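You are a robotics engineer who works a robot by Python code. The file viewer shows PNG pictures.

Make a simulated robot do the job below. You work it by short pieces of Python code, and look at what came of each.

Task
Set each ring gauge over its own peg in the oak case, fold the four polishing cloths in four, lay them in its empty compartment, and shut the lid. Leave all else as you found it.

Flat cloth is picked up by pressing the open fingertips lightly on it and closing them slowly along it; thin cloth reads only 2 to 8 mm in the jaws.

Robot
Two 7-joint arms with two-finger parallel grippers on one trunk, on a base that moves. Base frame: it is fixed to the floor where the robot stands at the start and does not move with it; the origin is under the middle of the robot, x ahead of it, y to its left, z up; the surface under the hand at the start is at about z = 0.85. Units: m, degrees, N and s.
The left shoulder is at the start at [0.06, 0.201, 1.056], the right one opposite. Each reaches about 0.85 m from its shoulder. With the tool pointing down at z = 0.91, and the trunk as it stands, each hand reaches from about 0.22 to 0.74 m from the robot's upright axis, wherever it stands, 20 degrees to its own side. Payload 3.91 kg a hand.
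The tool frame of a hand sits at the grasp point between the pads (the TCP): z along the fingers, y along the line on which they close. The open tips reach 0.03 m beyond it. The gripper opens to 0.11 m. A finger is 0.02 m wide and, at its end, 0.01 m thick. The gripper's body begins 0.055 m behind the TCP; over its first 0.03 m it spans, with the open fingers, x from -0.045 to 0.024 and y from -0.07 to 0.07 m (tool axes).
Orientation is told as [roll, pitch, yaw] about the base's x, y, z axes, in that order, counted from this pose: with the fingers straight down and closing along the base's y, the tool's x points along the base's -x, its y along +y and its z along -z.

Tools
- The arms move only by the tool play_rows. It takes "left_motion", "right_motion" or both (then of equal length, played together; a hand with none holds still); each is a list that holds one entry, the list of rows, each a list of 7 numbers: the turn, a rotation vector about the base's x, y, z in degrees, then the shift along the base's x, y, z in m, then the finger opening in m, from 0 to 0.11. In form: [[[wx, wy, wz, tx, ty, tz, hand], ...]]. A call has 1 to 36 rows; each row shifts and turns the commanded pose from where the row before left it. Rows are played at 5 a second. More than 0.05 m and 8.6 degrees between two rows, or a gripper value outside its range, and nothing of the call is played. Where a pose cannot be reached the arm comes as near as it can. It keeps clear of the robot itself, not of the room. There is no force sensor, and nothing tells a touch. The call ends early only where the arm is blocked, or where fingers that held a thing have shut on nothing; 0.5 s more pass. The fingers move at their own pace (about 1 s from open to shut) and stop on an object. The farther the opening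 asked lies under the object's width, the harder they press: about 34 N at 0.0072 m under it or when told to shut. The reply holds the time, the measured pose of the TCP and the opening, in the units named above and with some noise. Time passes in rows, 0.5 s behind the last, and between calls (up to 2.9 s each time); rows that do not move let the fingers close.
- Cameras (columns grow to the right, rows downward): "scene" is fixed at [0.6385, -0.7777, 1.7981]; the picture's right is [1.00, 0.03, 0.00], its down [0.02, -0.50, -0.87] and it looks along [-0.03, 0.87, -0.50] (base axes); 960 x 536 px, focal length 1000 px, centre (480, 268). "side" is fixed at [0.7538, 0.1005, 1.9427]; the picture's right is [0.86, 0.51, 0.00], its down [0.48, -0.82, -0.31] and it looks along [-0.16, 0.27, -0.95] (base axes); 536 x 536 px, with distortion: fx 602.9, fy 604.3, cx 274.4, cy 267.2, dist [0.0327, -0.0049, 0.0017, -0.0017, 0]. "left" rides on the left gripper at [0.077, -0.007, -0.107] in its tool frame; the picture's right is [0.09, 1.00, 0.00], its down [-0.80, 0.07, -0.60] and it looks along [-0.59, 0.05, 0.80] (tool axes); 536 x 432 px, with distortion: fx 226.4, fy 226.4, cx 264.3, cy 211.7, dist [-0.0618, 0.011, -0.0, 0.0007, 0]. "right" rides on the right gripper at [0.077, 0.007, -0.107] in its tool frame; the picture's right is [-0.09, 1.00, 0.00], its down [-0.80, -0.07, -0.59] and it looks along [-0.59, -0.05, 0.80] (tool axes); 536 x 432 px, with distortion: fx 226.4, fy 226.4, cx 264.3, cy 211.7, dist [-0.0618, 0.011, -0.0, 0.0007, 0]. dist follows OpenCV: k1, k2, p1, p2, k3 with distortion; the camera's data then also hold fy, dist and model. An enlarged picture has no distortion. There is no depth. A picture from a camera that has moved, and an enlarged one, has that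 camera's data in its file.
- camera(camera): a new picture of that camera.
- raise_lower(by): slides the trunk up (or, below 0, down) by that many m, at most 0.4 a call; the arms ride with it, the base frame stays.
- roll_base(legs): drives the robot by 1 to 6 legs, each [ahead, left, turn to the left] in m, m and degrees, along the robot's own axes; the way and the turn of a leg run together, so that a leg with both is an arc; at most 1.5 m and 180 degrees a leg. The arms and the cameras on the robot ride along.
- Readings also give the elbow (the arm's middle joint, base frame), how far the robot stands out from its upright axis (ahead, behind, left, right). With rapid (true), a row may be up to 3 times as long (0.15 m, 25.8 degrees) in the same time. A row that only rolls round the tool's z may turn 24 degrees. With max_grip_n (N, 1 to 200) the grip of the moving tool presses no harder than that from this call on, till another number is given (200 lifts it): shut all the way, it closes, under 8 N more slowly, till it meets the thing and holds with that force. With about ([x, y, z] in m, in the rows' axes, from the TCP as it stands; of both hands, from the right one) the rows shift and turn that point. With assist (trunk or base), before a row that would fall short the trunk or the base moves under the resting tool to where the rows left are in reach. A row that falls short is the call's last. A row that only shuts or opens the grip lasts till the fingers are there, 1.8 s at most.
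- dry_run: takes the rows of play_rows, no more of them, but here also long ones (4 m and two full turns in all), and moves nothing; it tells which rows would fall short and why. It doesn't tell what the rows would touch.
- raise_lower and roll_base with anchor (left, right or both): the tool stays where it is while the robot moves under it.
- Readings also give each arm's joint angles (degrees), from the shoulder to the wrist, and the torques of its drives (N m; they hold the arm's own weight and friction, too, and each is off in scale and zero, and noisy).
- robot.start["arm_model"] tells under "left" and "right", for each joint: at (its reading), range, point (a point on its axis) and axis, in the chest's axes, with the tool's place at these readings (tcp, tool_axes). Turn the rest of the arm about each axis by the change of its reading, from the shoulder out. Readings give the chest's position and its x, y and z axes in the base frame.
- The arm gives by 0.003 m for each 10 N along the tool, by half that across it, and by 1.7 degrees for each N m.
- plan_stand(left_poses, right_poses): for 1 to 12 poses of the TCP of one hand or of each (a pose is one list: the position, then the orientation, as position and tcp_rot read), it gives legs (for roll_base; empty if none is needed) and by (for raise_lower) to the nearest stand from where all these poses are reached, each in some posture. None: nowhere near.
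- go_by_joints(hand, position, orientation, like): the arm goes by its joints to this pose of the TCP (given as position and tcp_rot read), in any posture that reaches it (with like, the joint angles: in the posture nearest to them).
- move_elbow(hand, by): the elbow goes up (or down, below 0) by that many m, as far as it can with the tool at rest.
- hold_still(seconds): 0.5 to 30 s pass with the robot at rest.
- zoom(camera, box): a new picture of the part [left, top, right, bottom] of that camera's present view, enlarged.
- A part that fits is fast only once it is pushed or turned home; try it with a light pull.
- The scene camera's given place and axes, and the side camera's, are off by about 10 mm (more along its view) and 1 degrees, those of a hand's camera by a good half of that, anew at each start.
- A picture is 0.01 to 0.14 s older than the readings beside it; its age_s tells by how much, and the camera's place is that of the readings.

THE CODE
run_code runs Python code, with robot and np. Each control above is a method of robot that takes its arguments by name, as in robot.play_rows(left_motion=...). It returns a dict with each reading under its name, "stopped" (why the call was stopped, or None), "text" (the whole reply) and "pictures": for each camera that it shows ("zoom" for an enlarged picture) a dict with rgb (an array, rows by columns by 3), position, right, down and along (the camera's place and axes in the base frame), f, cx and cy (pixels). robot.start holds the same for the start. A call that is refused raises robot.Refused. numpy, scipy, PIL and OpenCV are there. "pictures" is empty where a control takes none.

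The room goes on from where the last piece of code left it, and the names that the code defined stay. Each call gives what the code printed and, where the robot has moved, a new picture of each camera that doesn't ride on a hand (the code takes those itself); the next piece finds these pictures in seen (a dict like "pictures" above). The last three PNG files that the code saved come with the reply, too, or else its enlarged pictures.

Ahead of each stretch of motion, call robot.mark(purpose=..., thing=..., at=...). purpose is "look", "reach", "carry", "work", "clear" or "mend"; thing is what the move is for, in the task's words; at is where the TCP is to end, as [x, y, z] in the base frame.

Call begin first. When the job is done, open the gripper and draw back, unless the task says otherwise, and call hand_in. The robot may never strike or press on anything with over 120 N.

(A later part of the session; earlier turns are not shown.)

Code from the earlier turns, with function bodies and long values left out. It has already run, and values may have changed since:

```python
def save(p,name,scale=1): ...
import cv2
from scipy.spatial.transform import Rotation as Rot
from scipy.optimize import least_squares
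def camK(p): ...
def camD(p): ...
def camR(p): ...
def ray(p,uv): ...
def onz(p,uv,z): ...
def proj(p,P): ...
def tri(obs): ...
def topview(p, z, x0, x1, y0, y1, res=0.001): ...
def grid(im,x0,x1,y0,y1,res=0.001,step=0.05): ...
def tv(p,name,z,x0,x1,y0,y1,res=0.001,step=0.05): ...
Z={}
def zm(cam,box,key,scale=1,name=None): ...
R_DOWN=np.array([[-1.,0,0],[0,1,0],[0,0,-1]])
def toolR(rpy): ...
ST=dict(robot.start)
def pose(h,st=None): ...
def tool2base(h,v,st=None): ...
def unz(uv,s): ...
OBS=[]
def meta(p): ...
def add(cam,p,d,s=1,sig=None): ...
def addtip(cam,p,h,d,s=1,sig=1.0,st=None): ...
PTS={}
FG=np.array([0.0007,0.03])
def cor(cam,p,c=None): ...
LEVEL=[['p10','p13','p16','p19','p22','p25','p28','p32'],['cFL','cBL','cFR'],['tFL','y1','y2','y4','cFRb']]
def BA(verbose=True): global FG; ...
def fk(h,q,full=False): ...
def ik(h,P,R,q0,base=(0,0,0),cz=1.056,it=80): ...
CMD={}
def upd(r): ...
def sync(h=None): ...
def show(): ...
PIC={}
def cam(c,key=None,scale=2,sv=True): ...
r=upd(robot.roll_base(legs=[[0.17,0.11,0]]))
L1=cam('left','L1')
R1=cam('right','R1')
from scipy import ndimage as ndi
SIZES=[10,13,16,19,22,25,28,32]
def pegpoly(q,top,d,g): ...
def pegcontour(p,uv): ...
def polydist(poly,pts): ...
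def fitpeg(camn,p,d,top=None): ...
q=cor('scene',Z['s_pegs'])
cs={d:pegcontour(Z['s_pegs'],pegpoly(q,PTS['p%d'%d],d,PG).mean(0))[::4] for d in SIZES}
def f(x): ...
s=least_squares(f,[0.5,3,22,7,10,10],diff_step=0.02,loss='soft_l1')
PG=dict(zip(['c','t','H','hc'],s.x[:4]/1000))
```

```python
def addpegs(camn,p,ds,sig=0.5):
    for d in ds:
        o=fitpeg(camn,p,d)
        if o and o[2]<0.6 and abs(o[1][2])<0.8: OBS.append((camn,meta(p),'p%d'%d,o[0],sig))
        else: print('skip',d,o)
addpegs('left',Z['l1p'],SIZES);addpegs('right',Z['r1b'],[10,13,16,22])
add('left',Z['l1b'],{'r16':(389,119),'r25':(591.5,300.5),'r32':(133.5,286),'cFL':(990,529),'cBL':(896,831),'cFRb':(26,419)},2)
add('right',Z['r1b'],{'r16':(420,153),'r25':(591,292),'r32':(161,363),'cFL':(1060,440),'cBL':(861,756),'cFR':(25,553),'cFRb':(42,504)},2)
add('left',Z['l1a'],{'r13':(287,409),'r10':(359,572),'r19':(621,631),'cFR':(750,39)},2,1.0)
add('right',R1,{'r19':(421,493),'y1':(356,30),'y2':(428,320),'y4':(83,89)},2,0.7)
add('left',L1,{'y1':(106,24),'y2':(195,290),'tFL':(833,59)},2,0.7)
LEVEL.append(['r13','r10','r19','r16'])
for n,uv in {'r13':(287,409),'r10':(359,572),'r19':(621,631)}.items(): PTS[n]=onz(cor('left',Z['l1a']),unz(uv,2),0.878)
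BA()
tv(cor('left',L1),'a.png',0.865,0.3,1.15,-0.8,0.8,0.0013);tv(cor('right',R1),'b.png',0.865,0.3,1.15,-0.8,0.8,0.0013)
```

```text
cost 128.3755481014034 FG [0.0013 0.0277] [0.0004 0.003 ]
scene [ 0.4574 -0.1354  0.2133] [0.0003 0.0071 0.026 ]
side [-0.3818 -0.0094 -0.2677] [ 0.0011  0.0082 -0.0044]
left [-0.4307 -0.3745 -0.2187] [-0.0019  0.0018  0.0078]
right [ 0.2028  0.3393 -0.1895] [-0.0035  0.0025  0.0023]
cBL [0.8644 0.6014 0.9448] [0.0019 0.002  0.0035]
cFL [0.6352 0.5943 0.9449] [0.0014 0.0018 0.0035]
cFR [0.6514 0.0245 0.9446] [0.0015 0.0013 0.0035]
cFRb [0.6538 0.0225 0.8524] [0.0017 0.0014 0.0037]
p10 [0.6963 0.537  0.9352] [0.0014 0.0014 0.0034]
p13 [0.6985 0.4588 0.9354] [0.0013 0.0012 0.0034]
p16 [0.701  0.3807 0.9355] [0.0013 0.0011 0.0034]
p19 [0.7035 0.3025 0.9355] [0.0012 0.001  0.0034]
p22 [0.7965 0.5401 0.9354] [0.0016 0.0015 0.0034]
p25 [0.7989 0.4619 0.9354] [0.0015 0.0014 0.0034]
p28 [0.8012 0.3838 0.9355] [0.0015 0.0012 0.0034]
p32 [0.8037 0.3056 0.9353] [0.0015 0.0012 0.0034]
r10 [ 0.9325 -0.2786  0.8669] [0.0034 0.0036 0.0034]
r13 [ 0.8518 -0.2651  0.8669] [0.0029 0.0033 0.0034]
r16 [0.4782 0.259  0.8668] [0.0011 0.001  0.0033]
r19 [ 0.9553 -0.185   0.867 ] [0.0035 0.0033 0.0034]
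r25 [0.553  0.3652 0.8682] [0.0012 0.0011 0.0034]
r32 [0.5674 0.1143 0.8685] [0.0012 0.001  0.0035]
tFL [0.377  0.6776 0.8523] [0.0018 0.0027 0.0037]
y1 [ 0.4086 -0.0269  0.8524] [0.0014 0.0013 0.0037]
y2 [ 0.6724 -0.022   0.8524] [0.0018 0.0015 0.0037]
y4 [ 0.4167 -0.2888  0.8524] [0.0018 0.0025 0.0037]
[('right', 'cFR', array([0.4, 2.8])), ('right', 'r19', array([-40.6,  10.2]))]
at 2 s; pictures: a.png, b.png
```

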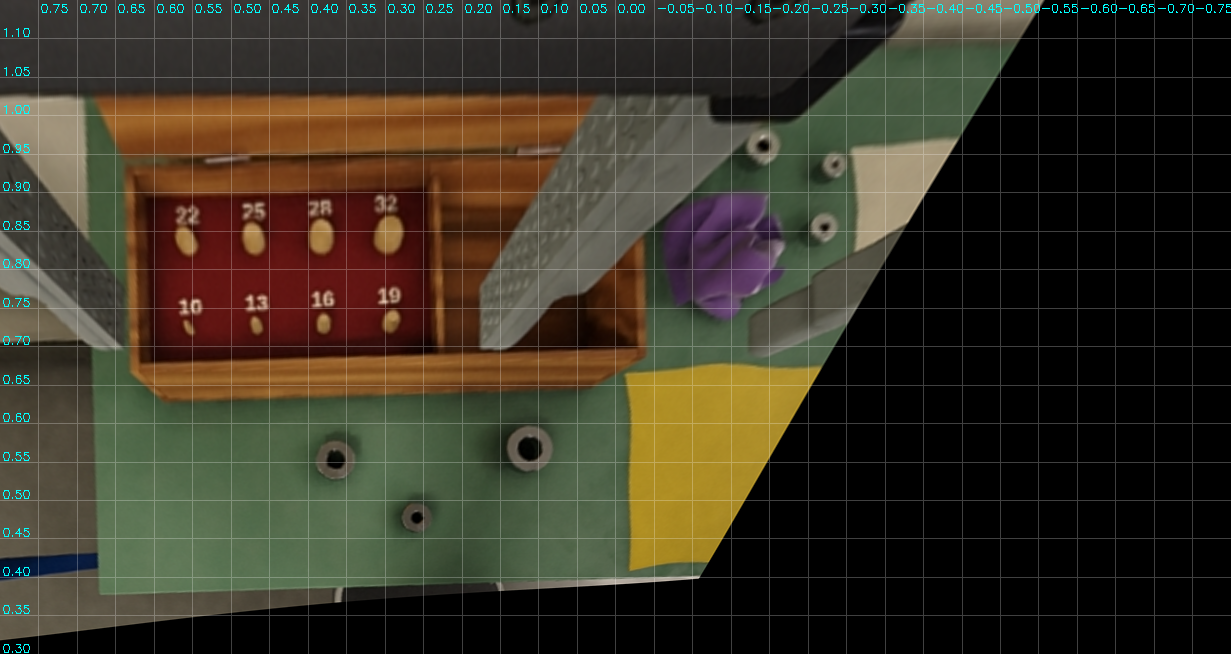

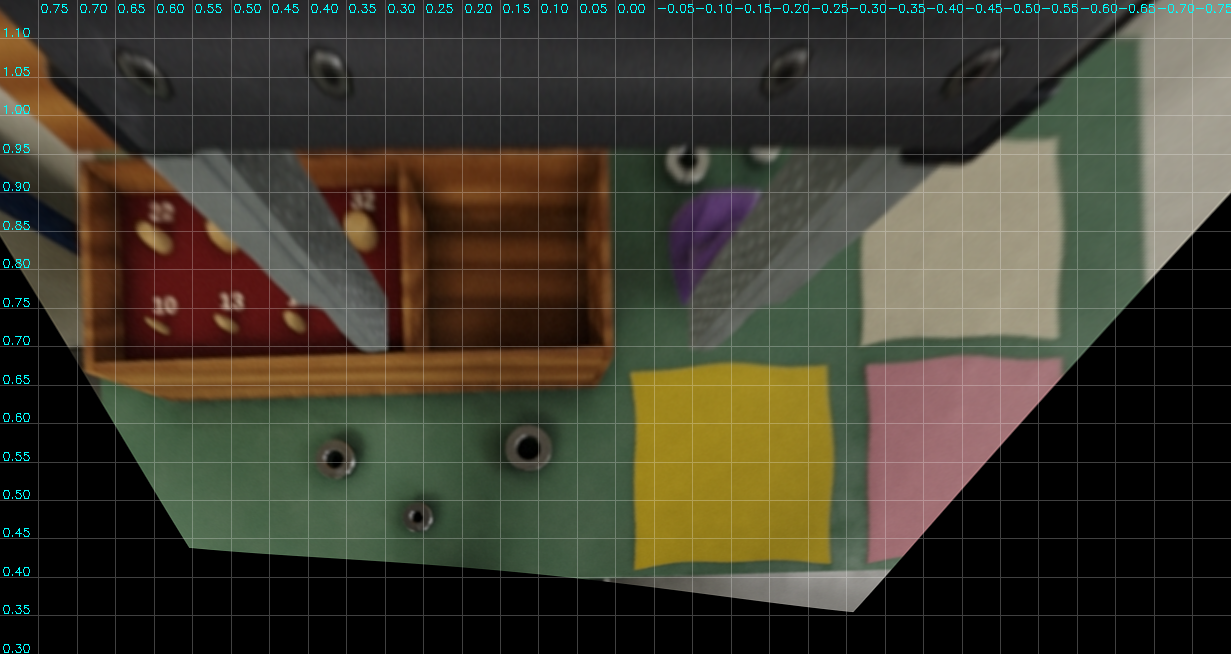

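```python
from scipy.interpolate import CubicHermiteSpline, PchipInterpolator
OBS=[o for o in OBS if not(o[0]=='right' and isinstance(o[2],str) and o[2]=='r19')]
def rpy_of(R): return Rot.from_matrix(R@R_DOWN.T).as_euler('xyz',degrees=True)
def traj(h,wps):
    # wps: (row index, pos or None, rpy or None, opening or None)
    P,R,o=CMD[h];t=[0];V=[np.r_[P,rpy_of(R),o]]
    for n,p,e,op in wps:
        v=V[-1].copy()
        if p is not None: v[:3]=p
        if e is not None: v[3:6]=e
        if op is not None: v[6]=op
        t.append(n);V.append(v)
    t=np.array(t,float);V=np.array(V)
    d=PchipInterpolator(t,V).derivative()(t);d[0]*=0.3;d[-1]=0
    X=CubicHermiteSpline(t,V,d)(np.arange(0,int(t[-1])+1))
    X[:,6]=np.interp(np.arange(0,int(t[-1])+1),t,V[:,6])
    return X
def torows(X):
    rows=[]
    for a,b in zip(X[:-1],X[1:]):
        w=Rot.from_matrix(toolR(b[3:6])@toolR(a[3:6]).T).as_rotvec(degrees=True)
        rows.append([float(v) for v in np.r_[w,b[:3]-a[:3],np.clip(b[6],0,0.11)]])
    return rows
def build(left,right):
    X={h:(w if isinstance(w,np.ndarray) else traj(h,w)) for h,w in(('left',left),('right',right)) if w is not None}
    n=max(len(x) for x in X.values())
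    for h in X: X[h]=np.r_[X[h],np.repeat(X[h][-1:],n-len(X[h]),0)]
    rows={h:torows(X[h]) for h in X}
    for h in rows:
        a=np.array(rows[h]);ms=np.linalg.norm(a[:,3:6],axis=1).max();mr=np.linalg.norm(a[:,:3],axis=1).max()
        assert ms<=0.05 and mr<=8.6,(h,ms,mr)
    return X,rows
def dry(left=None,right=None):
    X,rows=build(left,right)
    print(robot.dry_run(**{h+'_motion':[rows[h]] for h in rows})['text'])
def go(left=None,right=None,quiet=False,**kw):
    X,rows=build(left,right)
    r=upd(robot.play_rows(**{h+'_motion':[rows[h]] for h in rows},**kw))
    for h in X:
        CMD[h]=[X[h][-1,:3].copy(),toolR(X[h][-1,3:6]),X[h][-1,6]]
        if not quiet: print(h,'at',ST[h+'_position'],ST[h+'_tcp_rot'],'open',ST[h+'_opening'],'err mm',np.round(1000*(np.array(ST[h+'_position'])-CMD[h][0]),1),'q',ST[h+'_joint angles'])
    if r['stopped']:
        print('STOPPED',r['stopped'],r['text']);sync()
        raise RuntimeError('stopped')
    return r
r16=PTS['r16']
Lw=[(16,[r16[0],r16[1],0.93],[0,0,2],0.065)]
Rw=[(11,[0.56,-0.17,1.23],[0,-15,0],None)]
dry(Lw,Rw)
robot.mark(purpose='reach',thing='ring gauge 16',at=[float(r16[0]),float(r16[1]),0.93])
go(Lw,Rw);show()
L2=cam('left','L2');R2=cam('right','R2')
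```

```text
every row is in reach
left at [0.476, 0.258, 0.9308] [-0.1, 0.1, 2.0] open 0.065 err mm [-2.2 -1.   0.8] q [-72.4, 33.0, -66.5, 132.3, 17.0, 37.8, -2.9]
right at [0.5587, -0.1709, 1.2303] [0.1, -14.8, 0.1] open 0.1098 err mm [-1.3 -0.9  0.3] q [-33.7, -5.2, -20.3, 87.4, -24.1, 86.9, 9.6]
left [0.476, 0.258, 0.9308] [-0.1, 0.1, 2.0] 0.065 q [-72.4, 33.0, -66.5, 132.3, 17.0, 37.8, -2.9] tq [-2.47, -5.02, -1.16, -3.34, 0.02, 0.0, 0.0]
right [0.5587, -0.1709, 1.2303] [0.1, -14.8, 0.1] 0.1098 q [-33.7, -5.2, -20.3, 87.4, -24.1, 86.9, 9.6] tq [-2.36, -1.74, 2.73, -5.76, -0.17, -0.15, 0.04]
base [0.1689, 0.1099, 0.2] chest [0.1701, 0.109, 1.0562] t 6.3 stopped None
at 6 s; pictures: scene, side, L2.png, R2.png
```

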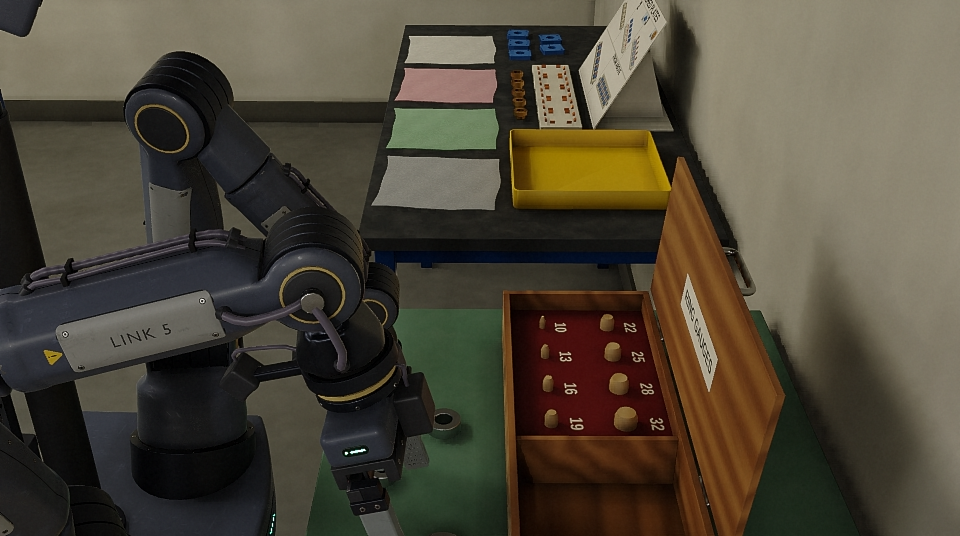

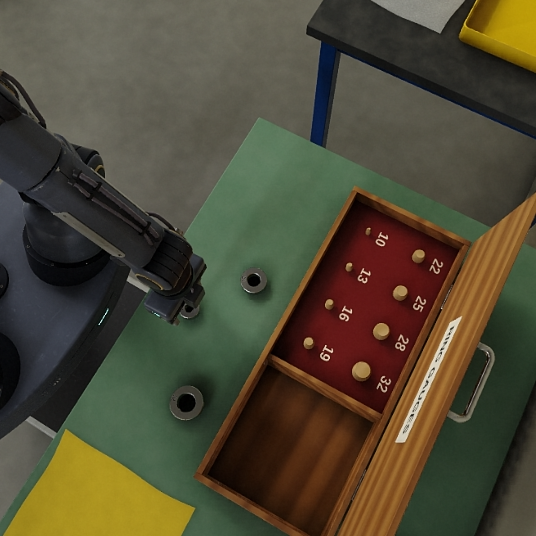

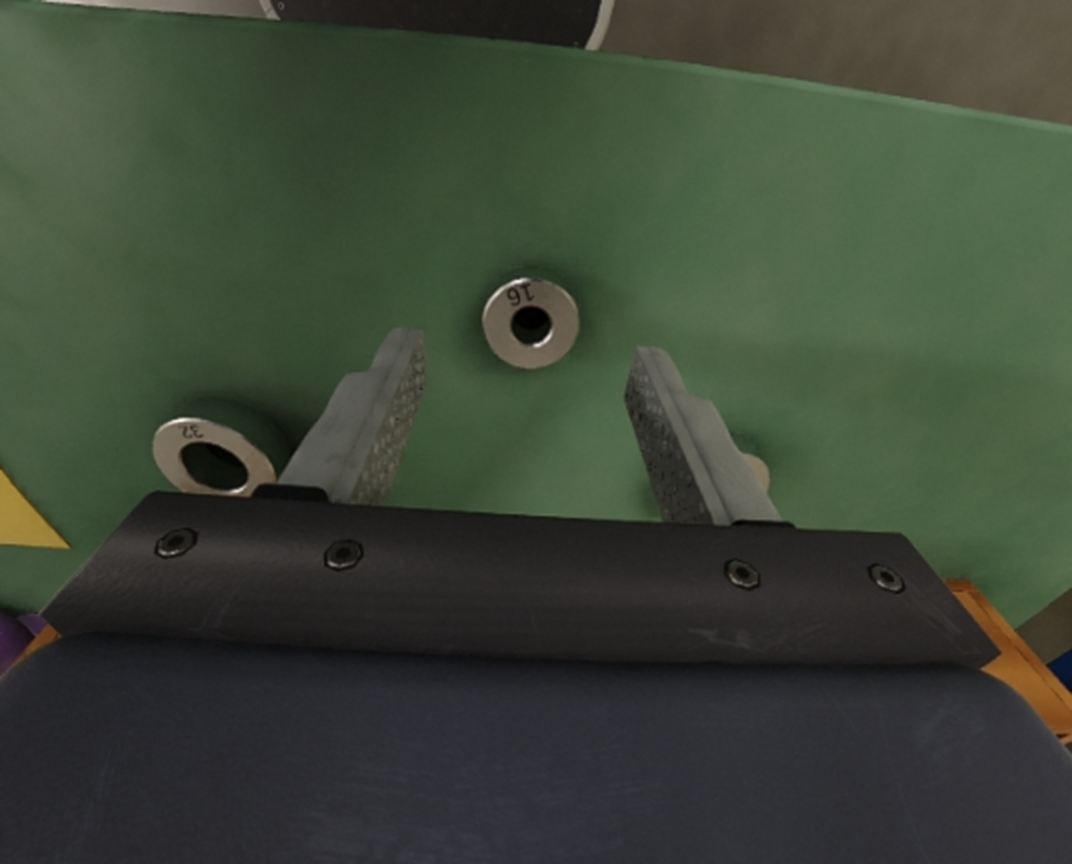

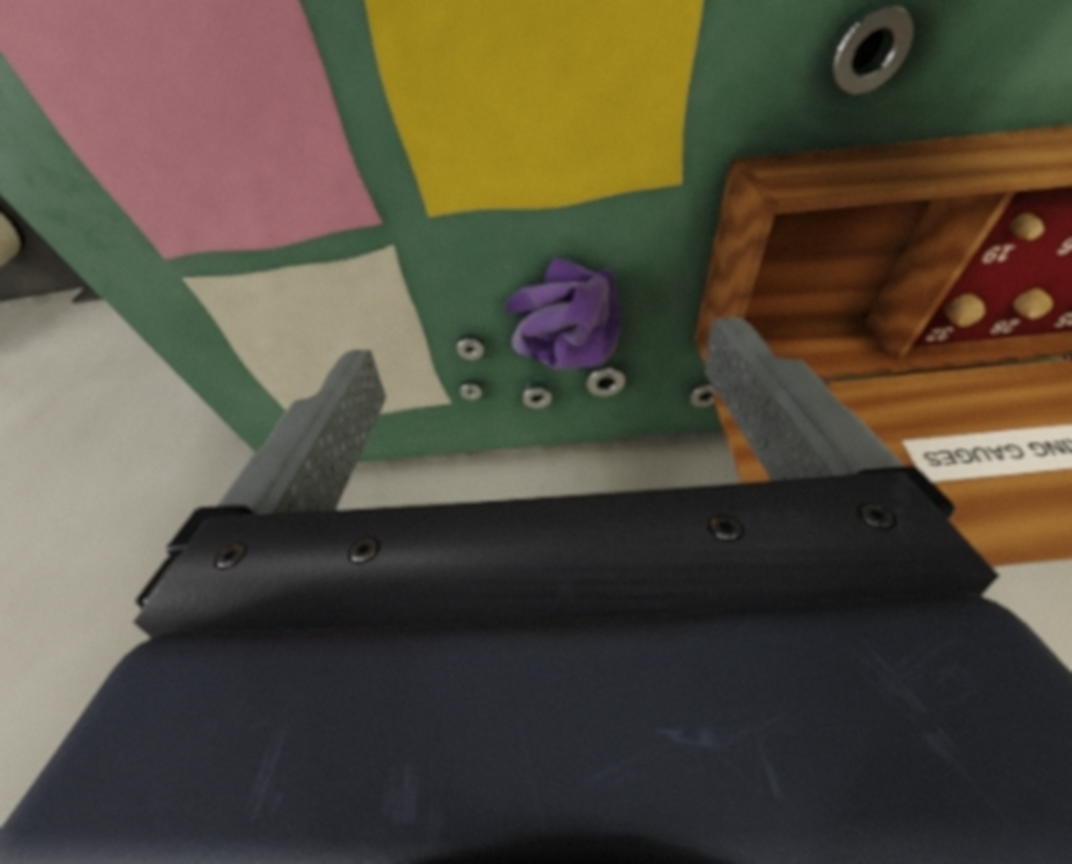

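```python
zm('right',[215,115,375,225],'r2a',2)
zm('left',[200,120,330,215],'l2a',2)
zm('right',[320,160,380,220],'r2b',2)
```

```text
at 6 s; pictures: r2a.png, l2a.png, r2b.png
```

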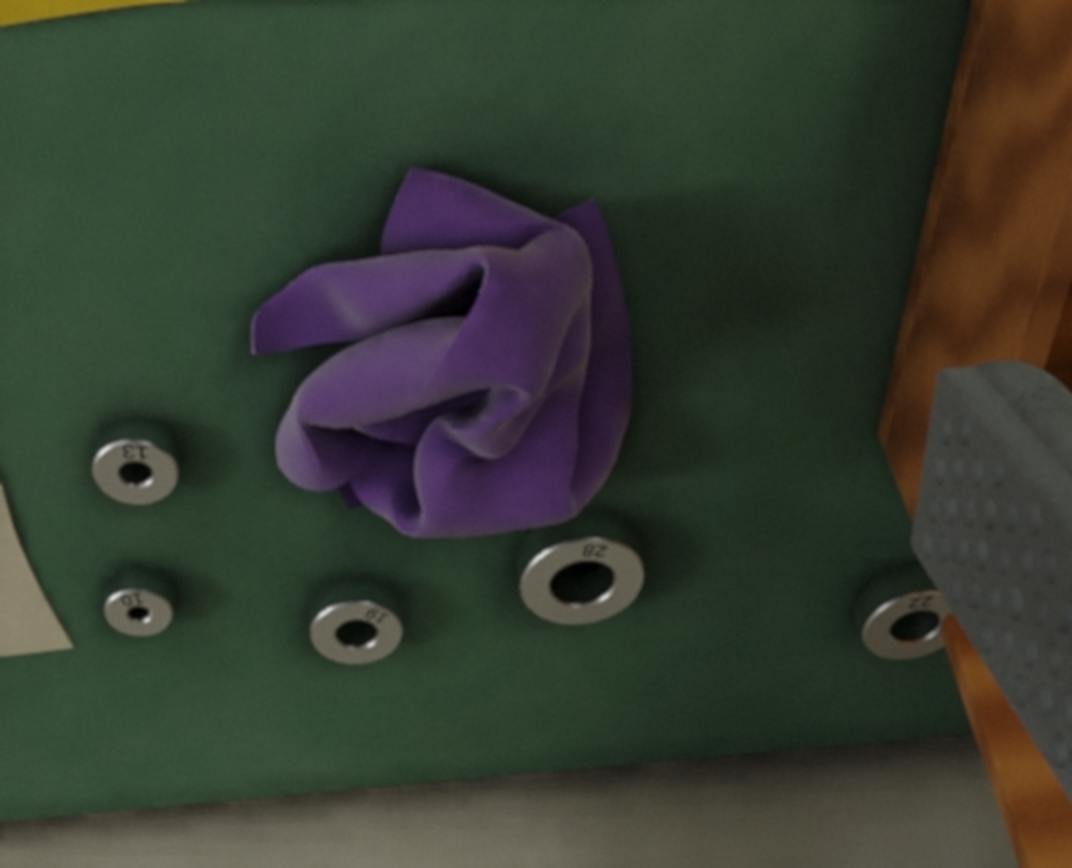

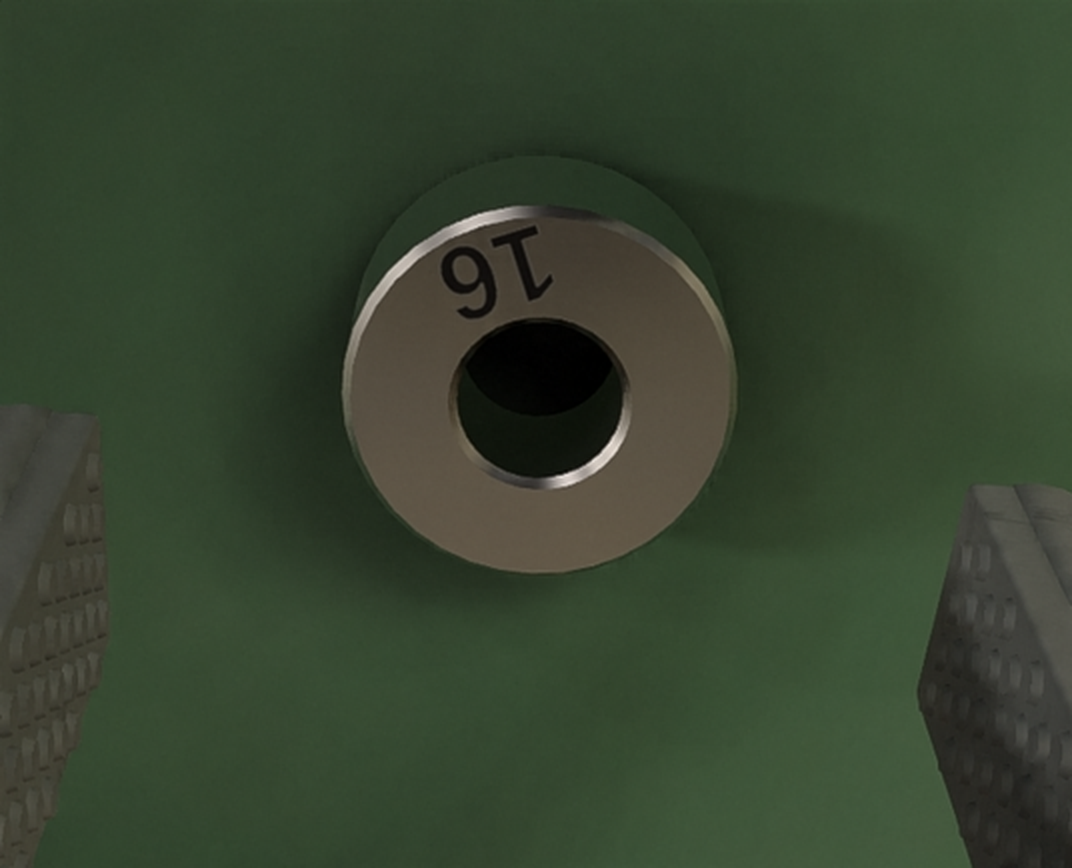

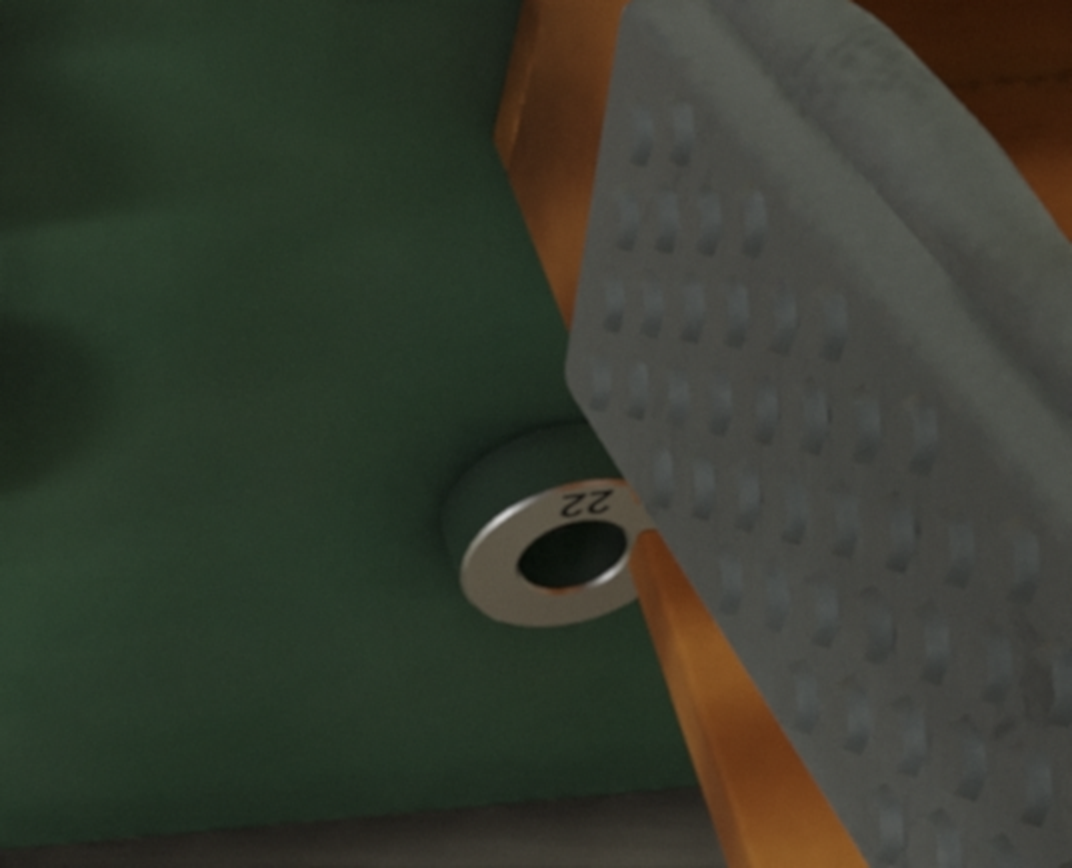

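```python
def ringfit(camn,p,c,R,q=None,skip=None,dbg=False):
    q=q or cor(camn,p);a=np.asarray(p['rgb']).astype(np.float32)
    g=(a[...,0]+2)/(a[...,1]+2);c=np.array(c,float);z=c[2]-0.0007
    for it,w in enumerate((0.005,0.003,0.002)):
        th=np.linspace(0,2*np.pi,90,endpoint=False);rs=np.linspace(R-w,R+w,61)
        P=np.stack([c[0]+rs[None]*np.cos(th)[:,None],c[1]+rs[None]*np.sin(th)[:,None],np.full((90,61),z)],-1)
        uv=proj(q,P.reshape(-1,3)).astype(np.float32)
        v=cv2.remap(g,uv[:,0].reshape(90,61),uv[:,1].reshape(90,61),cv2.INTER_LINEAR,borderValue=np.nan)
        E=[]
        for i in range(90):
            if np.isnan(v[i]).any(): continue
            hi=np.median(v[i,:12]);lo=np.median(v[i,-10:])
            if hi-lo<0.2: continue
            k=np.nonzero(v[i]>lo+0.4*(hi-lo))[0][-1]
            if k<58: E.append(P[i,k,:2]+0.5*(P[i,k+1,:2]-P[i,k,:2]))
        E=np.array(E)
        s=least_squares(lambda x:1000*(np.linalg.norm(E-x[:2],axis=1)-x[2]),[c[0],c[1],R],loss='cauchy',f_scale=0.15,x_scale=1e-3)
        c[:2]=s.x[:2];R=s.x[2]
    return c,R,len(E),np.median(np.abs(s.fun)),proj(q,c)
RO={16:0.019,25:0.025,32:0.030,13:0.017,10:0.015,19:0.021,22:0.023,28:0.027}
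q=cor('right',Z['r2a'])
PTS['r28']=onz(q,unz((582,581),2),0.8685);PTS['r22']=onz(q,unz((915,624),2),0.868)
for key,camn,ds in[('l2a','left',[16]),('r2a','right',[13,10,19,28,22]),('l1a','left',[13,10,19]),('l1b','left',[16,25,32]),('l0a','left',[16,25,32])]:
    for d in ds:
        try: print(key,d,ringfit(camn,Z[key],PTS['r%d'%d],RO[d]))
        except Exception as e: print(key,d,e)
```

```text
l2a 16 (array([0.4782, 0.2591, 0.8668]), np.float64(0.01899025101745791), 90, np.float64(0.09820187276141437), array([269.1275, 201.0934]))
r2a 13 (array([ 0.8561, -0.271 ,  0.8669]), np.float64(0.01828124806568717), 90, np.float64(0.2005932415557795), array([ 67.1309, 236.2883]))
r2a 10 (array([ 0.9378, -0.2858,  0.8669]), np.float64(0.01653927591775998), 86, np.float64(0.19867322011568428), array([ 68.3268, 306.4464]))
r2a 19 (array([ 0.9624, -0.1905,  0.867 ]), np.float64(0.022550206841313654), 84, np.float64(0.17314350388715483), array([177.3773, 316.5743]))
r2a 28 (array([ 0.9391, -0.0895,  0.8685]), np.float64(0.028475772612381177), 88, np.float64(0.20418860379811665), array([290.7829, 291.2432]))
r2a 22 (array([0.9855, 0.0641, 0.868 ]), np.float64(0.025082284503791602), 50, np.float64(0.1447885501037801), array([458.1745, 312.605 ]))
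l1a 13 (array([ 0.8556, -0.2691,  0.8669]), np.float64(0.017677645100351812), 90, np.float64(0.17051899898174772), array([142.2887, 205.5395]))
l1a 10 (array([ 0.9367, -0.2829,  0.8669]), np.float64(0.015900491864733787), 90, np.float64(0.17544363036175842), array([178.171 , 286.8876]))
l1a 19 (array([ 0.9613, -0.1897,  0.867 ]), np.float64(0.022010252133528835), 70, np.float64(0.1313406565068287), array([309.8256, 316.9216]))
l1b 16 (array([0.4782, 0.2594, 0.8668]), np.float64(0.01938677856809647), 89, np.float64(0.1050043308285474), array([194.204 ,  59.9863]))
l1b 25 (array([0.553 , 0.3652, 0.8682]), np.float64(0.025580963249232574), 90, np.float64(0.12241544240204627), array([295.3658, 150.8426]))
l1b 32 (array([0.5678, 0.1141, 0.8685]), np.float64(0.030246763750133295), 84, np.float64(0.11386830540966245), array([ 66.3922, 143.5843]))
l0a 16 (array([0.478 , 0.2593, 0.8668]), np.float64(0.019497626097101872), 90, np.float64(0.09206586423149248), array([217.9246,  81.3713]))
l0a 25 (array([0.5535, 0.3654, 0.8682]), np.float64(0.02567129384737105), 90, np.float64(0.12867169064689937), array([319.2532, 163.6758]))
l0a 32 (array([0.5685, 0.1145, 0.8685]), np.float64(0.030259803899341218), 90, np.float64(0.1267419022155311), array([ 67.4885, 158.0336]))
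at 6 s; pictures: none, as the robot has not moved
```

```python
OBS=[o for o in OBS if not(o[0]=='left' and isinstance(o[2],str) and o[2] in('r19','r13','r10'))]
LEVEL.pop()
for key,camn,ds in[('l2a','left',[16]),('r2a','right',[13,10,19,28,22]),('l1a','left',[13,10,19])]:
    for d in ds:
        o=ringfit(camn,Z[key],PTS['r%d'%d],RO[d]);OBS.append((camn,meta(Z[key]),'r%d'%d,o[4],0.7))
        if key=='r2a': PTS['r%d'%d]=o[0]
addtip('left',Z['l2a'],'left',{(1,-1):(99,415),(1,1):(971,485),(-1,1):(916,694)},2,1.5)
add('right',R2['rgb'] is not None and R2,{'y2':(682,184),'r32':(873,50),'cFRb':(730,162)},2,0.7)
LEVEL.append(['r13','r10']);LEVEL.append(['r22','r25','r28','r32'])
BA()
TZ=0.851
```

```text
cost 33.75810587758391 FG [0.0011 0.0286] [0.0002 0.0025]
scene [ 0.3978 -0.1991  0.1944] [-0.0014  0.0091  0.0279]
side [-0.4311 -0.0594 -0.3533] [-0.0002  0.0093 -0.0024]
left [-0.3586 -0.2795 -0.2904] [-0.0015  0.001   0.0082]
right [ 0.0742  0.26   -0.3184] [-0.004   0.0021  0.0039]
cBL [0.8639 0.6    0.9452] [0.0017 0.0016 0.0028]
cFL [0.6351 0.5934 0.9453] [0.0011 0.0013 0.0028]
cFR [0.651  0.0245 0.9452] [0.0013 0.0009 0.0028]
cFRb [0.6528 0.0228 0.8524] [0.0012 0.0009 0.0029]
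p10 [0.6961 0.5363 0.9353] [0.0011 0.001  0.0027]
p13 [0.6982 0.4582 0.9354] [0.001  0.0009 0.0027]
p16 [0.7005 0.3802 0.9355] [0.001  0.0007 0.0027]
p19 [0.703  0.3022 0.9354] [0.001  0.0007 0.0027]
p22 [0.7961 0.5392 0.9354] [0.0013 0.0012 0.0027]
p25 [0.7984 0.4611 0.9354] [0.0013 0.001  0.0027]
p28 [0.8006 0.3831 0.9355] [0.0013 0.0009 0.0027]
p32 [0.803  0.305  0.9353] [0.0012 0.0008 0.0027]
r10 [ 0.9356 -0.2845  0.866 ] [0.0027 0.0016 0.0031]
r13 [ 0.8543 -0.27    0.8661] [0.0023 0.0015 0.0031]
r16 [0.4779 0.2592 0.8664] [0.0006 0.0002 0.0027]
r19 [ 0.9589 -0.1897  0.8675] [0.0025 0.0014 0.0031]
r22 [0.9831 0.0637 0.8682] [0.0027 0.0016 0.0028]
r25 [0.5528 0.3651 0.8681] [0.0008 0.0006 0.0027]
r28 [ 0.937  -0.0892  0.8682] [0.0025 0.0013 0.0028]
r32 [0.5667 0.1146 0.8682] [0.0009 0.0005 0.0028]
tFL [0.3777 0.6773 0.8523] [0.0014 0.0019 0.0029]
y1 [ 0.408  -0.0258  0.8524] [0.0011 0.0011 0.0029]
y2 [ 0.6711 -0.0213  0.8524] [0.0014 0.001  0.0029]
y4 [ 0.4158 -0.2864  0.8524] [0.0015 0.002  0.0029]
[('right', 'cFR', array([-0.1,  3.8]))]
at 6 s; pictures: none, as the robot has not moved
```

```python
def err(h): return np.array(ST[h+'_position'])-CMD[h][0]
def L_(p): return [float(a) for a in p]
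def rebase(h):
    # treat the measured place as the commanded one, so that following rows aim at true places
    CMD[h][0]=np.array(ST[h+'_position'],float)
rebase('left')
g=np.r_[PTS['r16'][:2],0.8828]
robot.mark(purpose='reach',thing='ring gauge 16',at=L_(g))
go([(5,g,None,0.052),(6,None,None,0.0)],max_grip_n=25)
PG16=pose('left');print(ST['left_opening'])
assert 0.033<ST['left_opening']<0.041
pg=PTS['p16'];t=np.r_[pg[:2],0.976]
robot.mark(purpose='carry',thing='ring gauge 16',at=L_(t))
rebase('left')
go([(4,g+[0.005,0.003,0.06],None,None),(9,[0.59,0.32,1.015],None,None),(14,t+[-0.004,-0.002,0.025],None,None),(17,t,None,None)])
L3=cam('left','L3');zm('left',[170,120,360,260],'l3a',2)
```

```text
left at [0.478, 0.259, 0.8834] [0.2, 0.0, 2.2] open 0.0369 err mm [ 0.1 -0.2  0.6] q [-59.0, 38.6, -54.0, 133.9, 23.5, 27.0, -8.5]
0.0369
left at [0.701, 0.3806, 0.9754] [0.2, 0.1, 2.1] open 0.0369 err mm [ 0.5  0.4 -0.6] q [-30.8, 46.6, -57.2, 81.8, 20.1, 64.1, -20.3]
at 13 s; pictures: scene, side, L3.png, l3a.png
```

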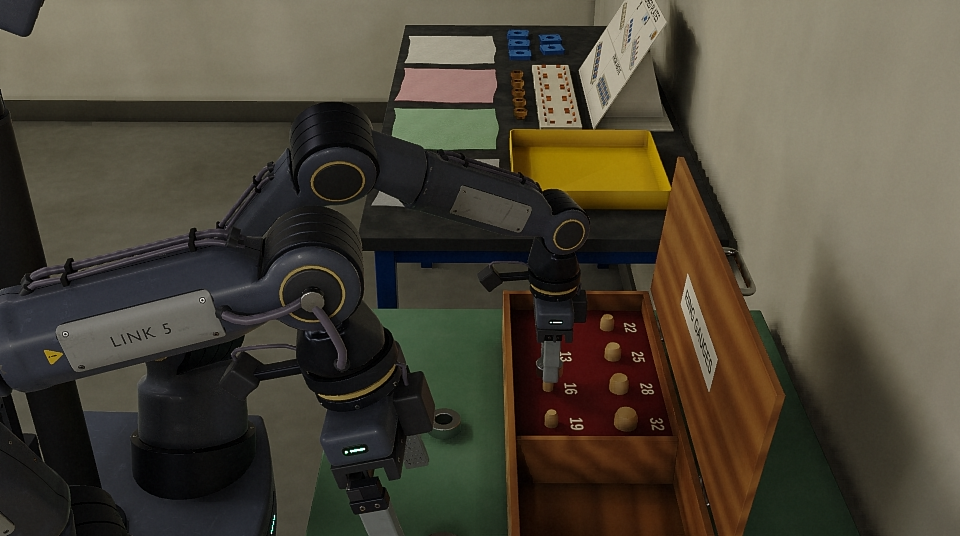

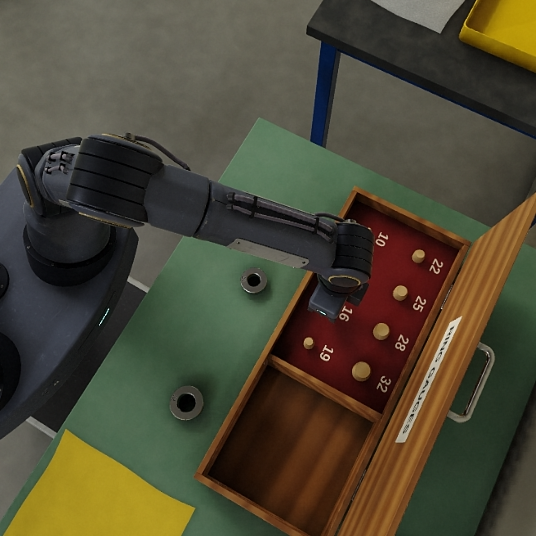

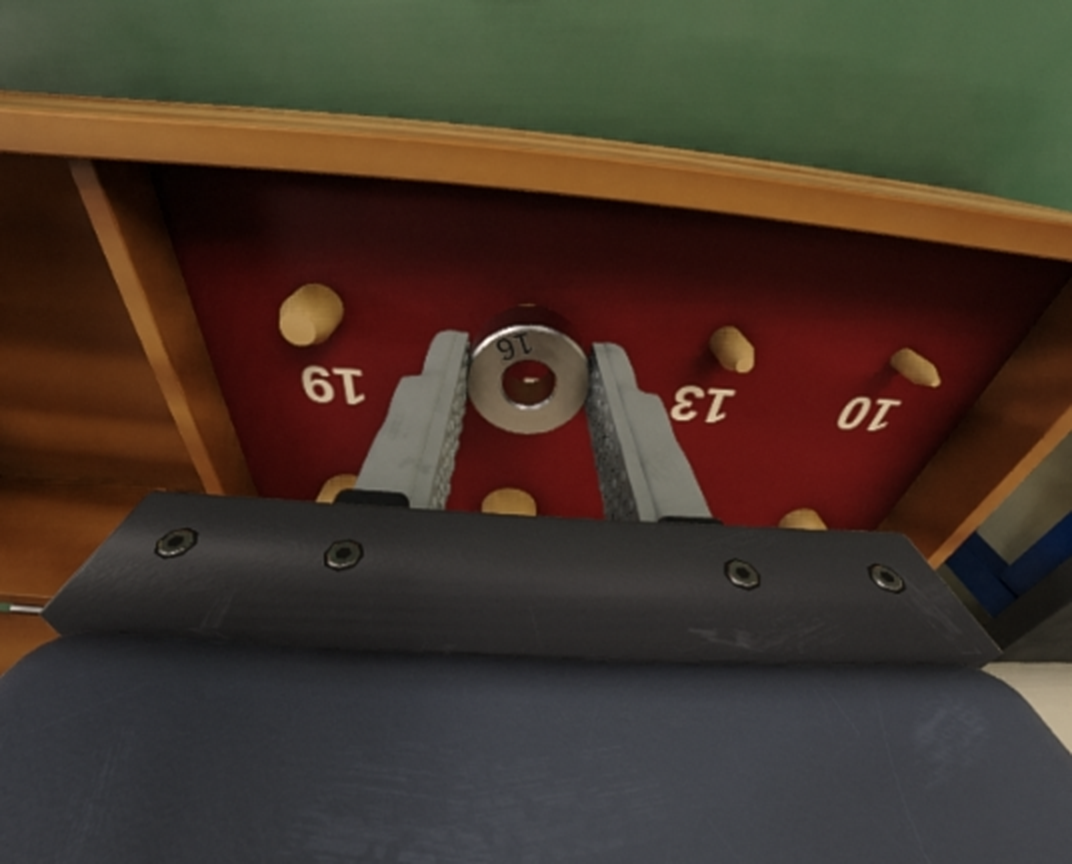

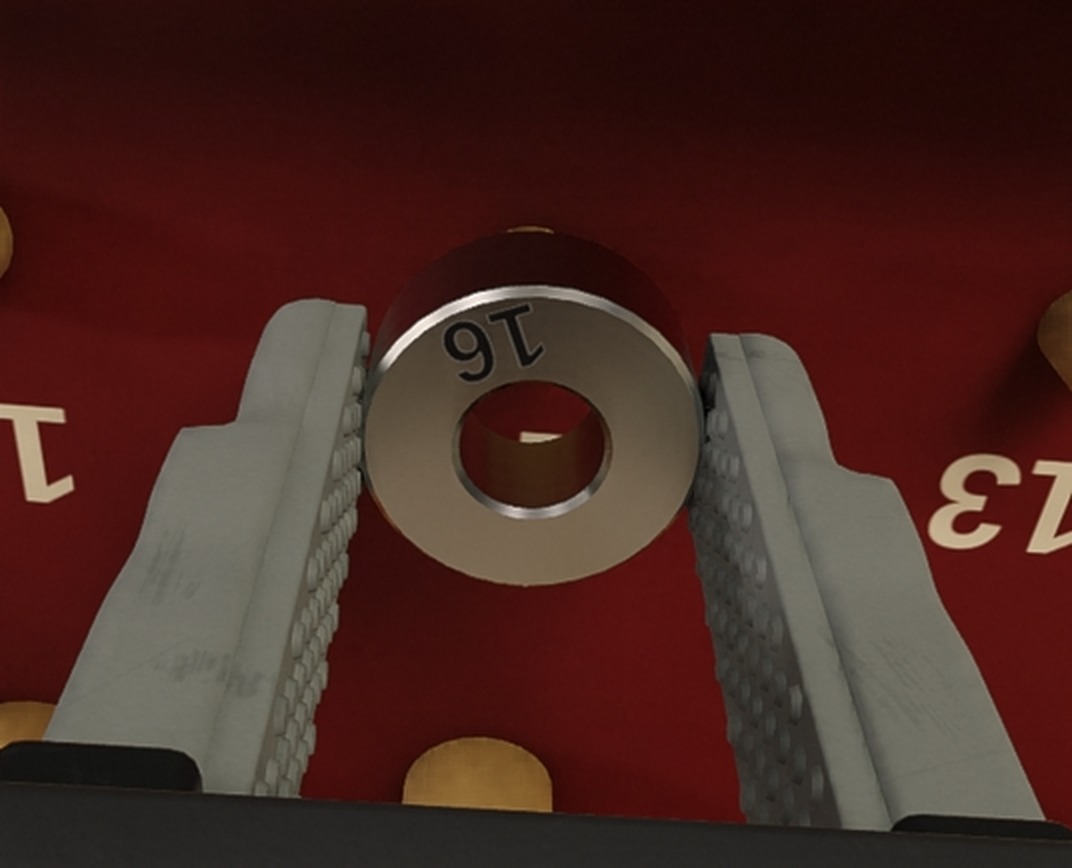

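```python
def ringfit(camn,p,c,R,bg='green',q=None):
    q=q or cor(camn,p);a=np.asarray(p['rgb']).astype(np.float32)
    g=(a[...,0]+2)/(a[...,1]+2) if bg=='green' else (a[...,2]+0.5)/(a[...,0]+4)
    c=np.array(c,float);z=c[2]-0.0007
    for it,w in enumerate((0.005,0.003,0.002)):
        th=np.linspace(0,2*np.pi,90,endpoint=False);rs=np.linspace(R-w,R+w,61)
        P=np.stack([c[0]+rs[None]*np.cos(th)[:,None],c[1]+rs[None]*np.sin(th)[:,None],np.full((90,61),z)],-1)
        uv=proj(q,P.reshape(-1,3)).astype(np.float32)
        v=cv2.remap(g,uv[:,0].reshape(90,61),uv[:,1].reshape(90,61),cv2.INTER_LINEAR,borderValue=np.nan)
        E=[]
        for i in range(90):
            if np.isnan(v[i]).any(): continue
            hi=np.median(v[i,:12]);lo=np.median(v[i,-10:])
            if hi-lo<0.2: continue
            k=np.nonzero(v[i]>lo+0.45*(hi-lo))[0][-1]
            if k<58: E.append(P[i,k,:2]+0.5*(P[i,k+1,:2]-P[i,k,:2]))
        E=np.array(E)
        s=least_squares(lambda x:1000*(np.linalg.norm(E-x[:2],axis=1)-x[2]),[c[0],c[1],R],loss='cauchy',f_scale=0.15,x_scale=1e-3)
        c[:2]=s.x[:2];R=s.x[2]
    return c,R,len(E),np.median(np.abs(s.fun)),proj(q,c)
def inhand(h,grasp,ring):
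    P,R=pose(h);return P+R@grasp[1].T@(ring-grasp[0])
c=inhand('left',PG16,PTS['r16']);print('pred',c)
print(ringfit('left',Z['l3a'],c,0.019,'red'))
zm('left',[130,120,480,260],'l3b',2)
for d in(19,13,10):
    o=fitpeg('left',Z['l3b'],d);print(d,o[1:],1000*(onz(cor('left',Z['l3b']),o[0],PTS['p%d'%d][2])-PTS['p%d'%d]))
addpegs('left',Z['l3b'],[19,13,10],0.7);BA(False)
print(PTS['p16'],ringfit('left',Z['l3a'],inhand('left',PG16,PTS['r16']),0.019,'red'),FG)
```

```text
pred [0.7009 0.3808 0.9584]
(array([0.7009, 0.3806, 0.9584]), np.float64(0.0191217299253763), 60, np.float64(0.045257842153468425), array([265.2582, 224.4676]))
19 (array([-0.2295, -2.4787, -0.2851]), np.float64(0.35107448876122366)) [-1.231   0.1145  0.    ]
13 (array([ 1.334 , -1.6926, -0.1792]), np.float64(0.3973348639444517)) [-0.9655  0.2697  0.    ]
10 (array([ 1.9645, -1.7976, -0.2092]), np.float64(0.33342846953349914)) [-1.0823  0.2826  0.    ]
[0.6998 0.3802 0.9358] (array([0.7006, 0.3805, 0.9591]), np.float64(0.018994147133414005), 60, np.float64(0.050837908402991475), array([265.2505, 224.4625])) [0.001  0.0286]
at 13 s; pictures: l3b.png
```

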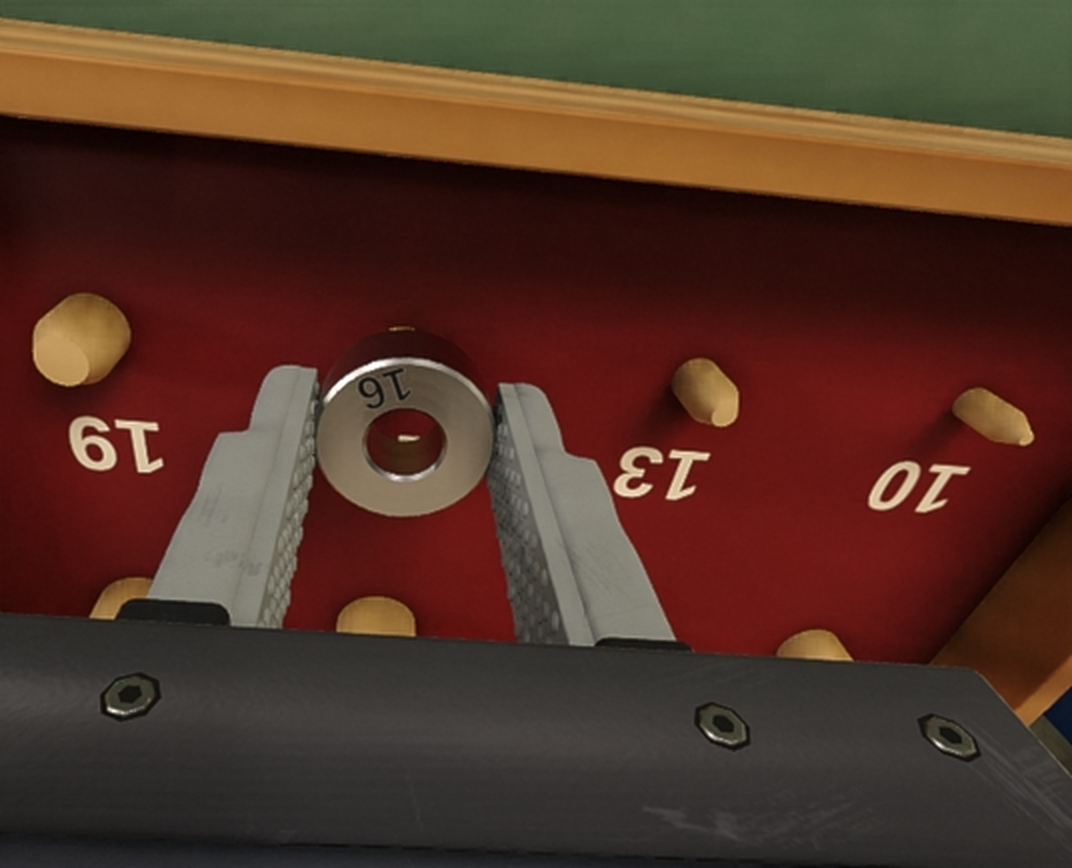

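```python
rebase('left');P=CMD['left'][0].copy()
t=np.r_[P[0]-0.001,P[1]-0.0002,0.9488]
robot.mark(purpose='carry',thing='ring gauge 16',at=L_(t))
go([(2,[t[0],t[1],0.967],None,None),(7,t,None,None)])
print(ST['left_joint torques'])
assert np.abs(err('left')).max()<0.002
r25=PTS['r25']
robot.mark(purpose='clear',thing='ring gauge 16',at=L_(t+[0,0,0.05]))
go([(1,None,None,0.055)],quiet=True)
robot.mark(purpose='reach',thing='ring gauge 25',at=L_([r25[0],r25[1],0.925]))
go([(4,t+[-0.005,0,0.05],None,0.06),(8,[0.61,0.37,1.005],None,0.075),(11,[r25[0]+0.003,r25[1],0.97],None,None),(14,[r25[0],r25[1],0.925],None,None)])
zm('left',[170,100,360,240],'l4a',2);print(ringfit('left',Z['l4a'],r25,0.025),r25)
zm('side',[280,250,400,370],'d4',1.5)
```

```text
left at [0.6998, 0.3804, 0.9488] [0.2, 0.1, 2.1] open 0.0369 err mm [-0.2  0.   0. ] q [-29.1, 48.3, -55.4, 83.8, 21.1, 60.2, -21.1]
[-6.3, -13.18, -2.27, -4.69, 0.0, -0.06, 0.04]
left at [0.5512, 0.365, 0.9252] [0.0, -0.1, 2.1] open 0.0749 err mm [-1.  -0.   0.2] q [-45.0, 33.5, -62.9, 118.5, 15.3, 40.9, -21.5]
(array([0.5525, 0.3651, 0.8686]), np.float64(0.024795927578118455), 90, np.float64(0.0991441519686432), array([265.2999, 209.9732])) [0.5522 0.365  0.8686]
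at 19 s; pictures: scene, side, l4a.png, d4.png
```

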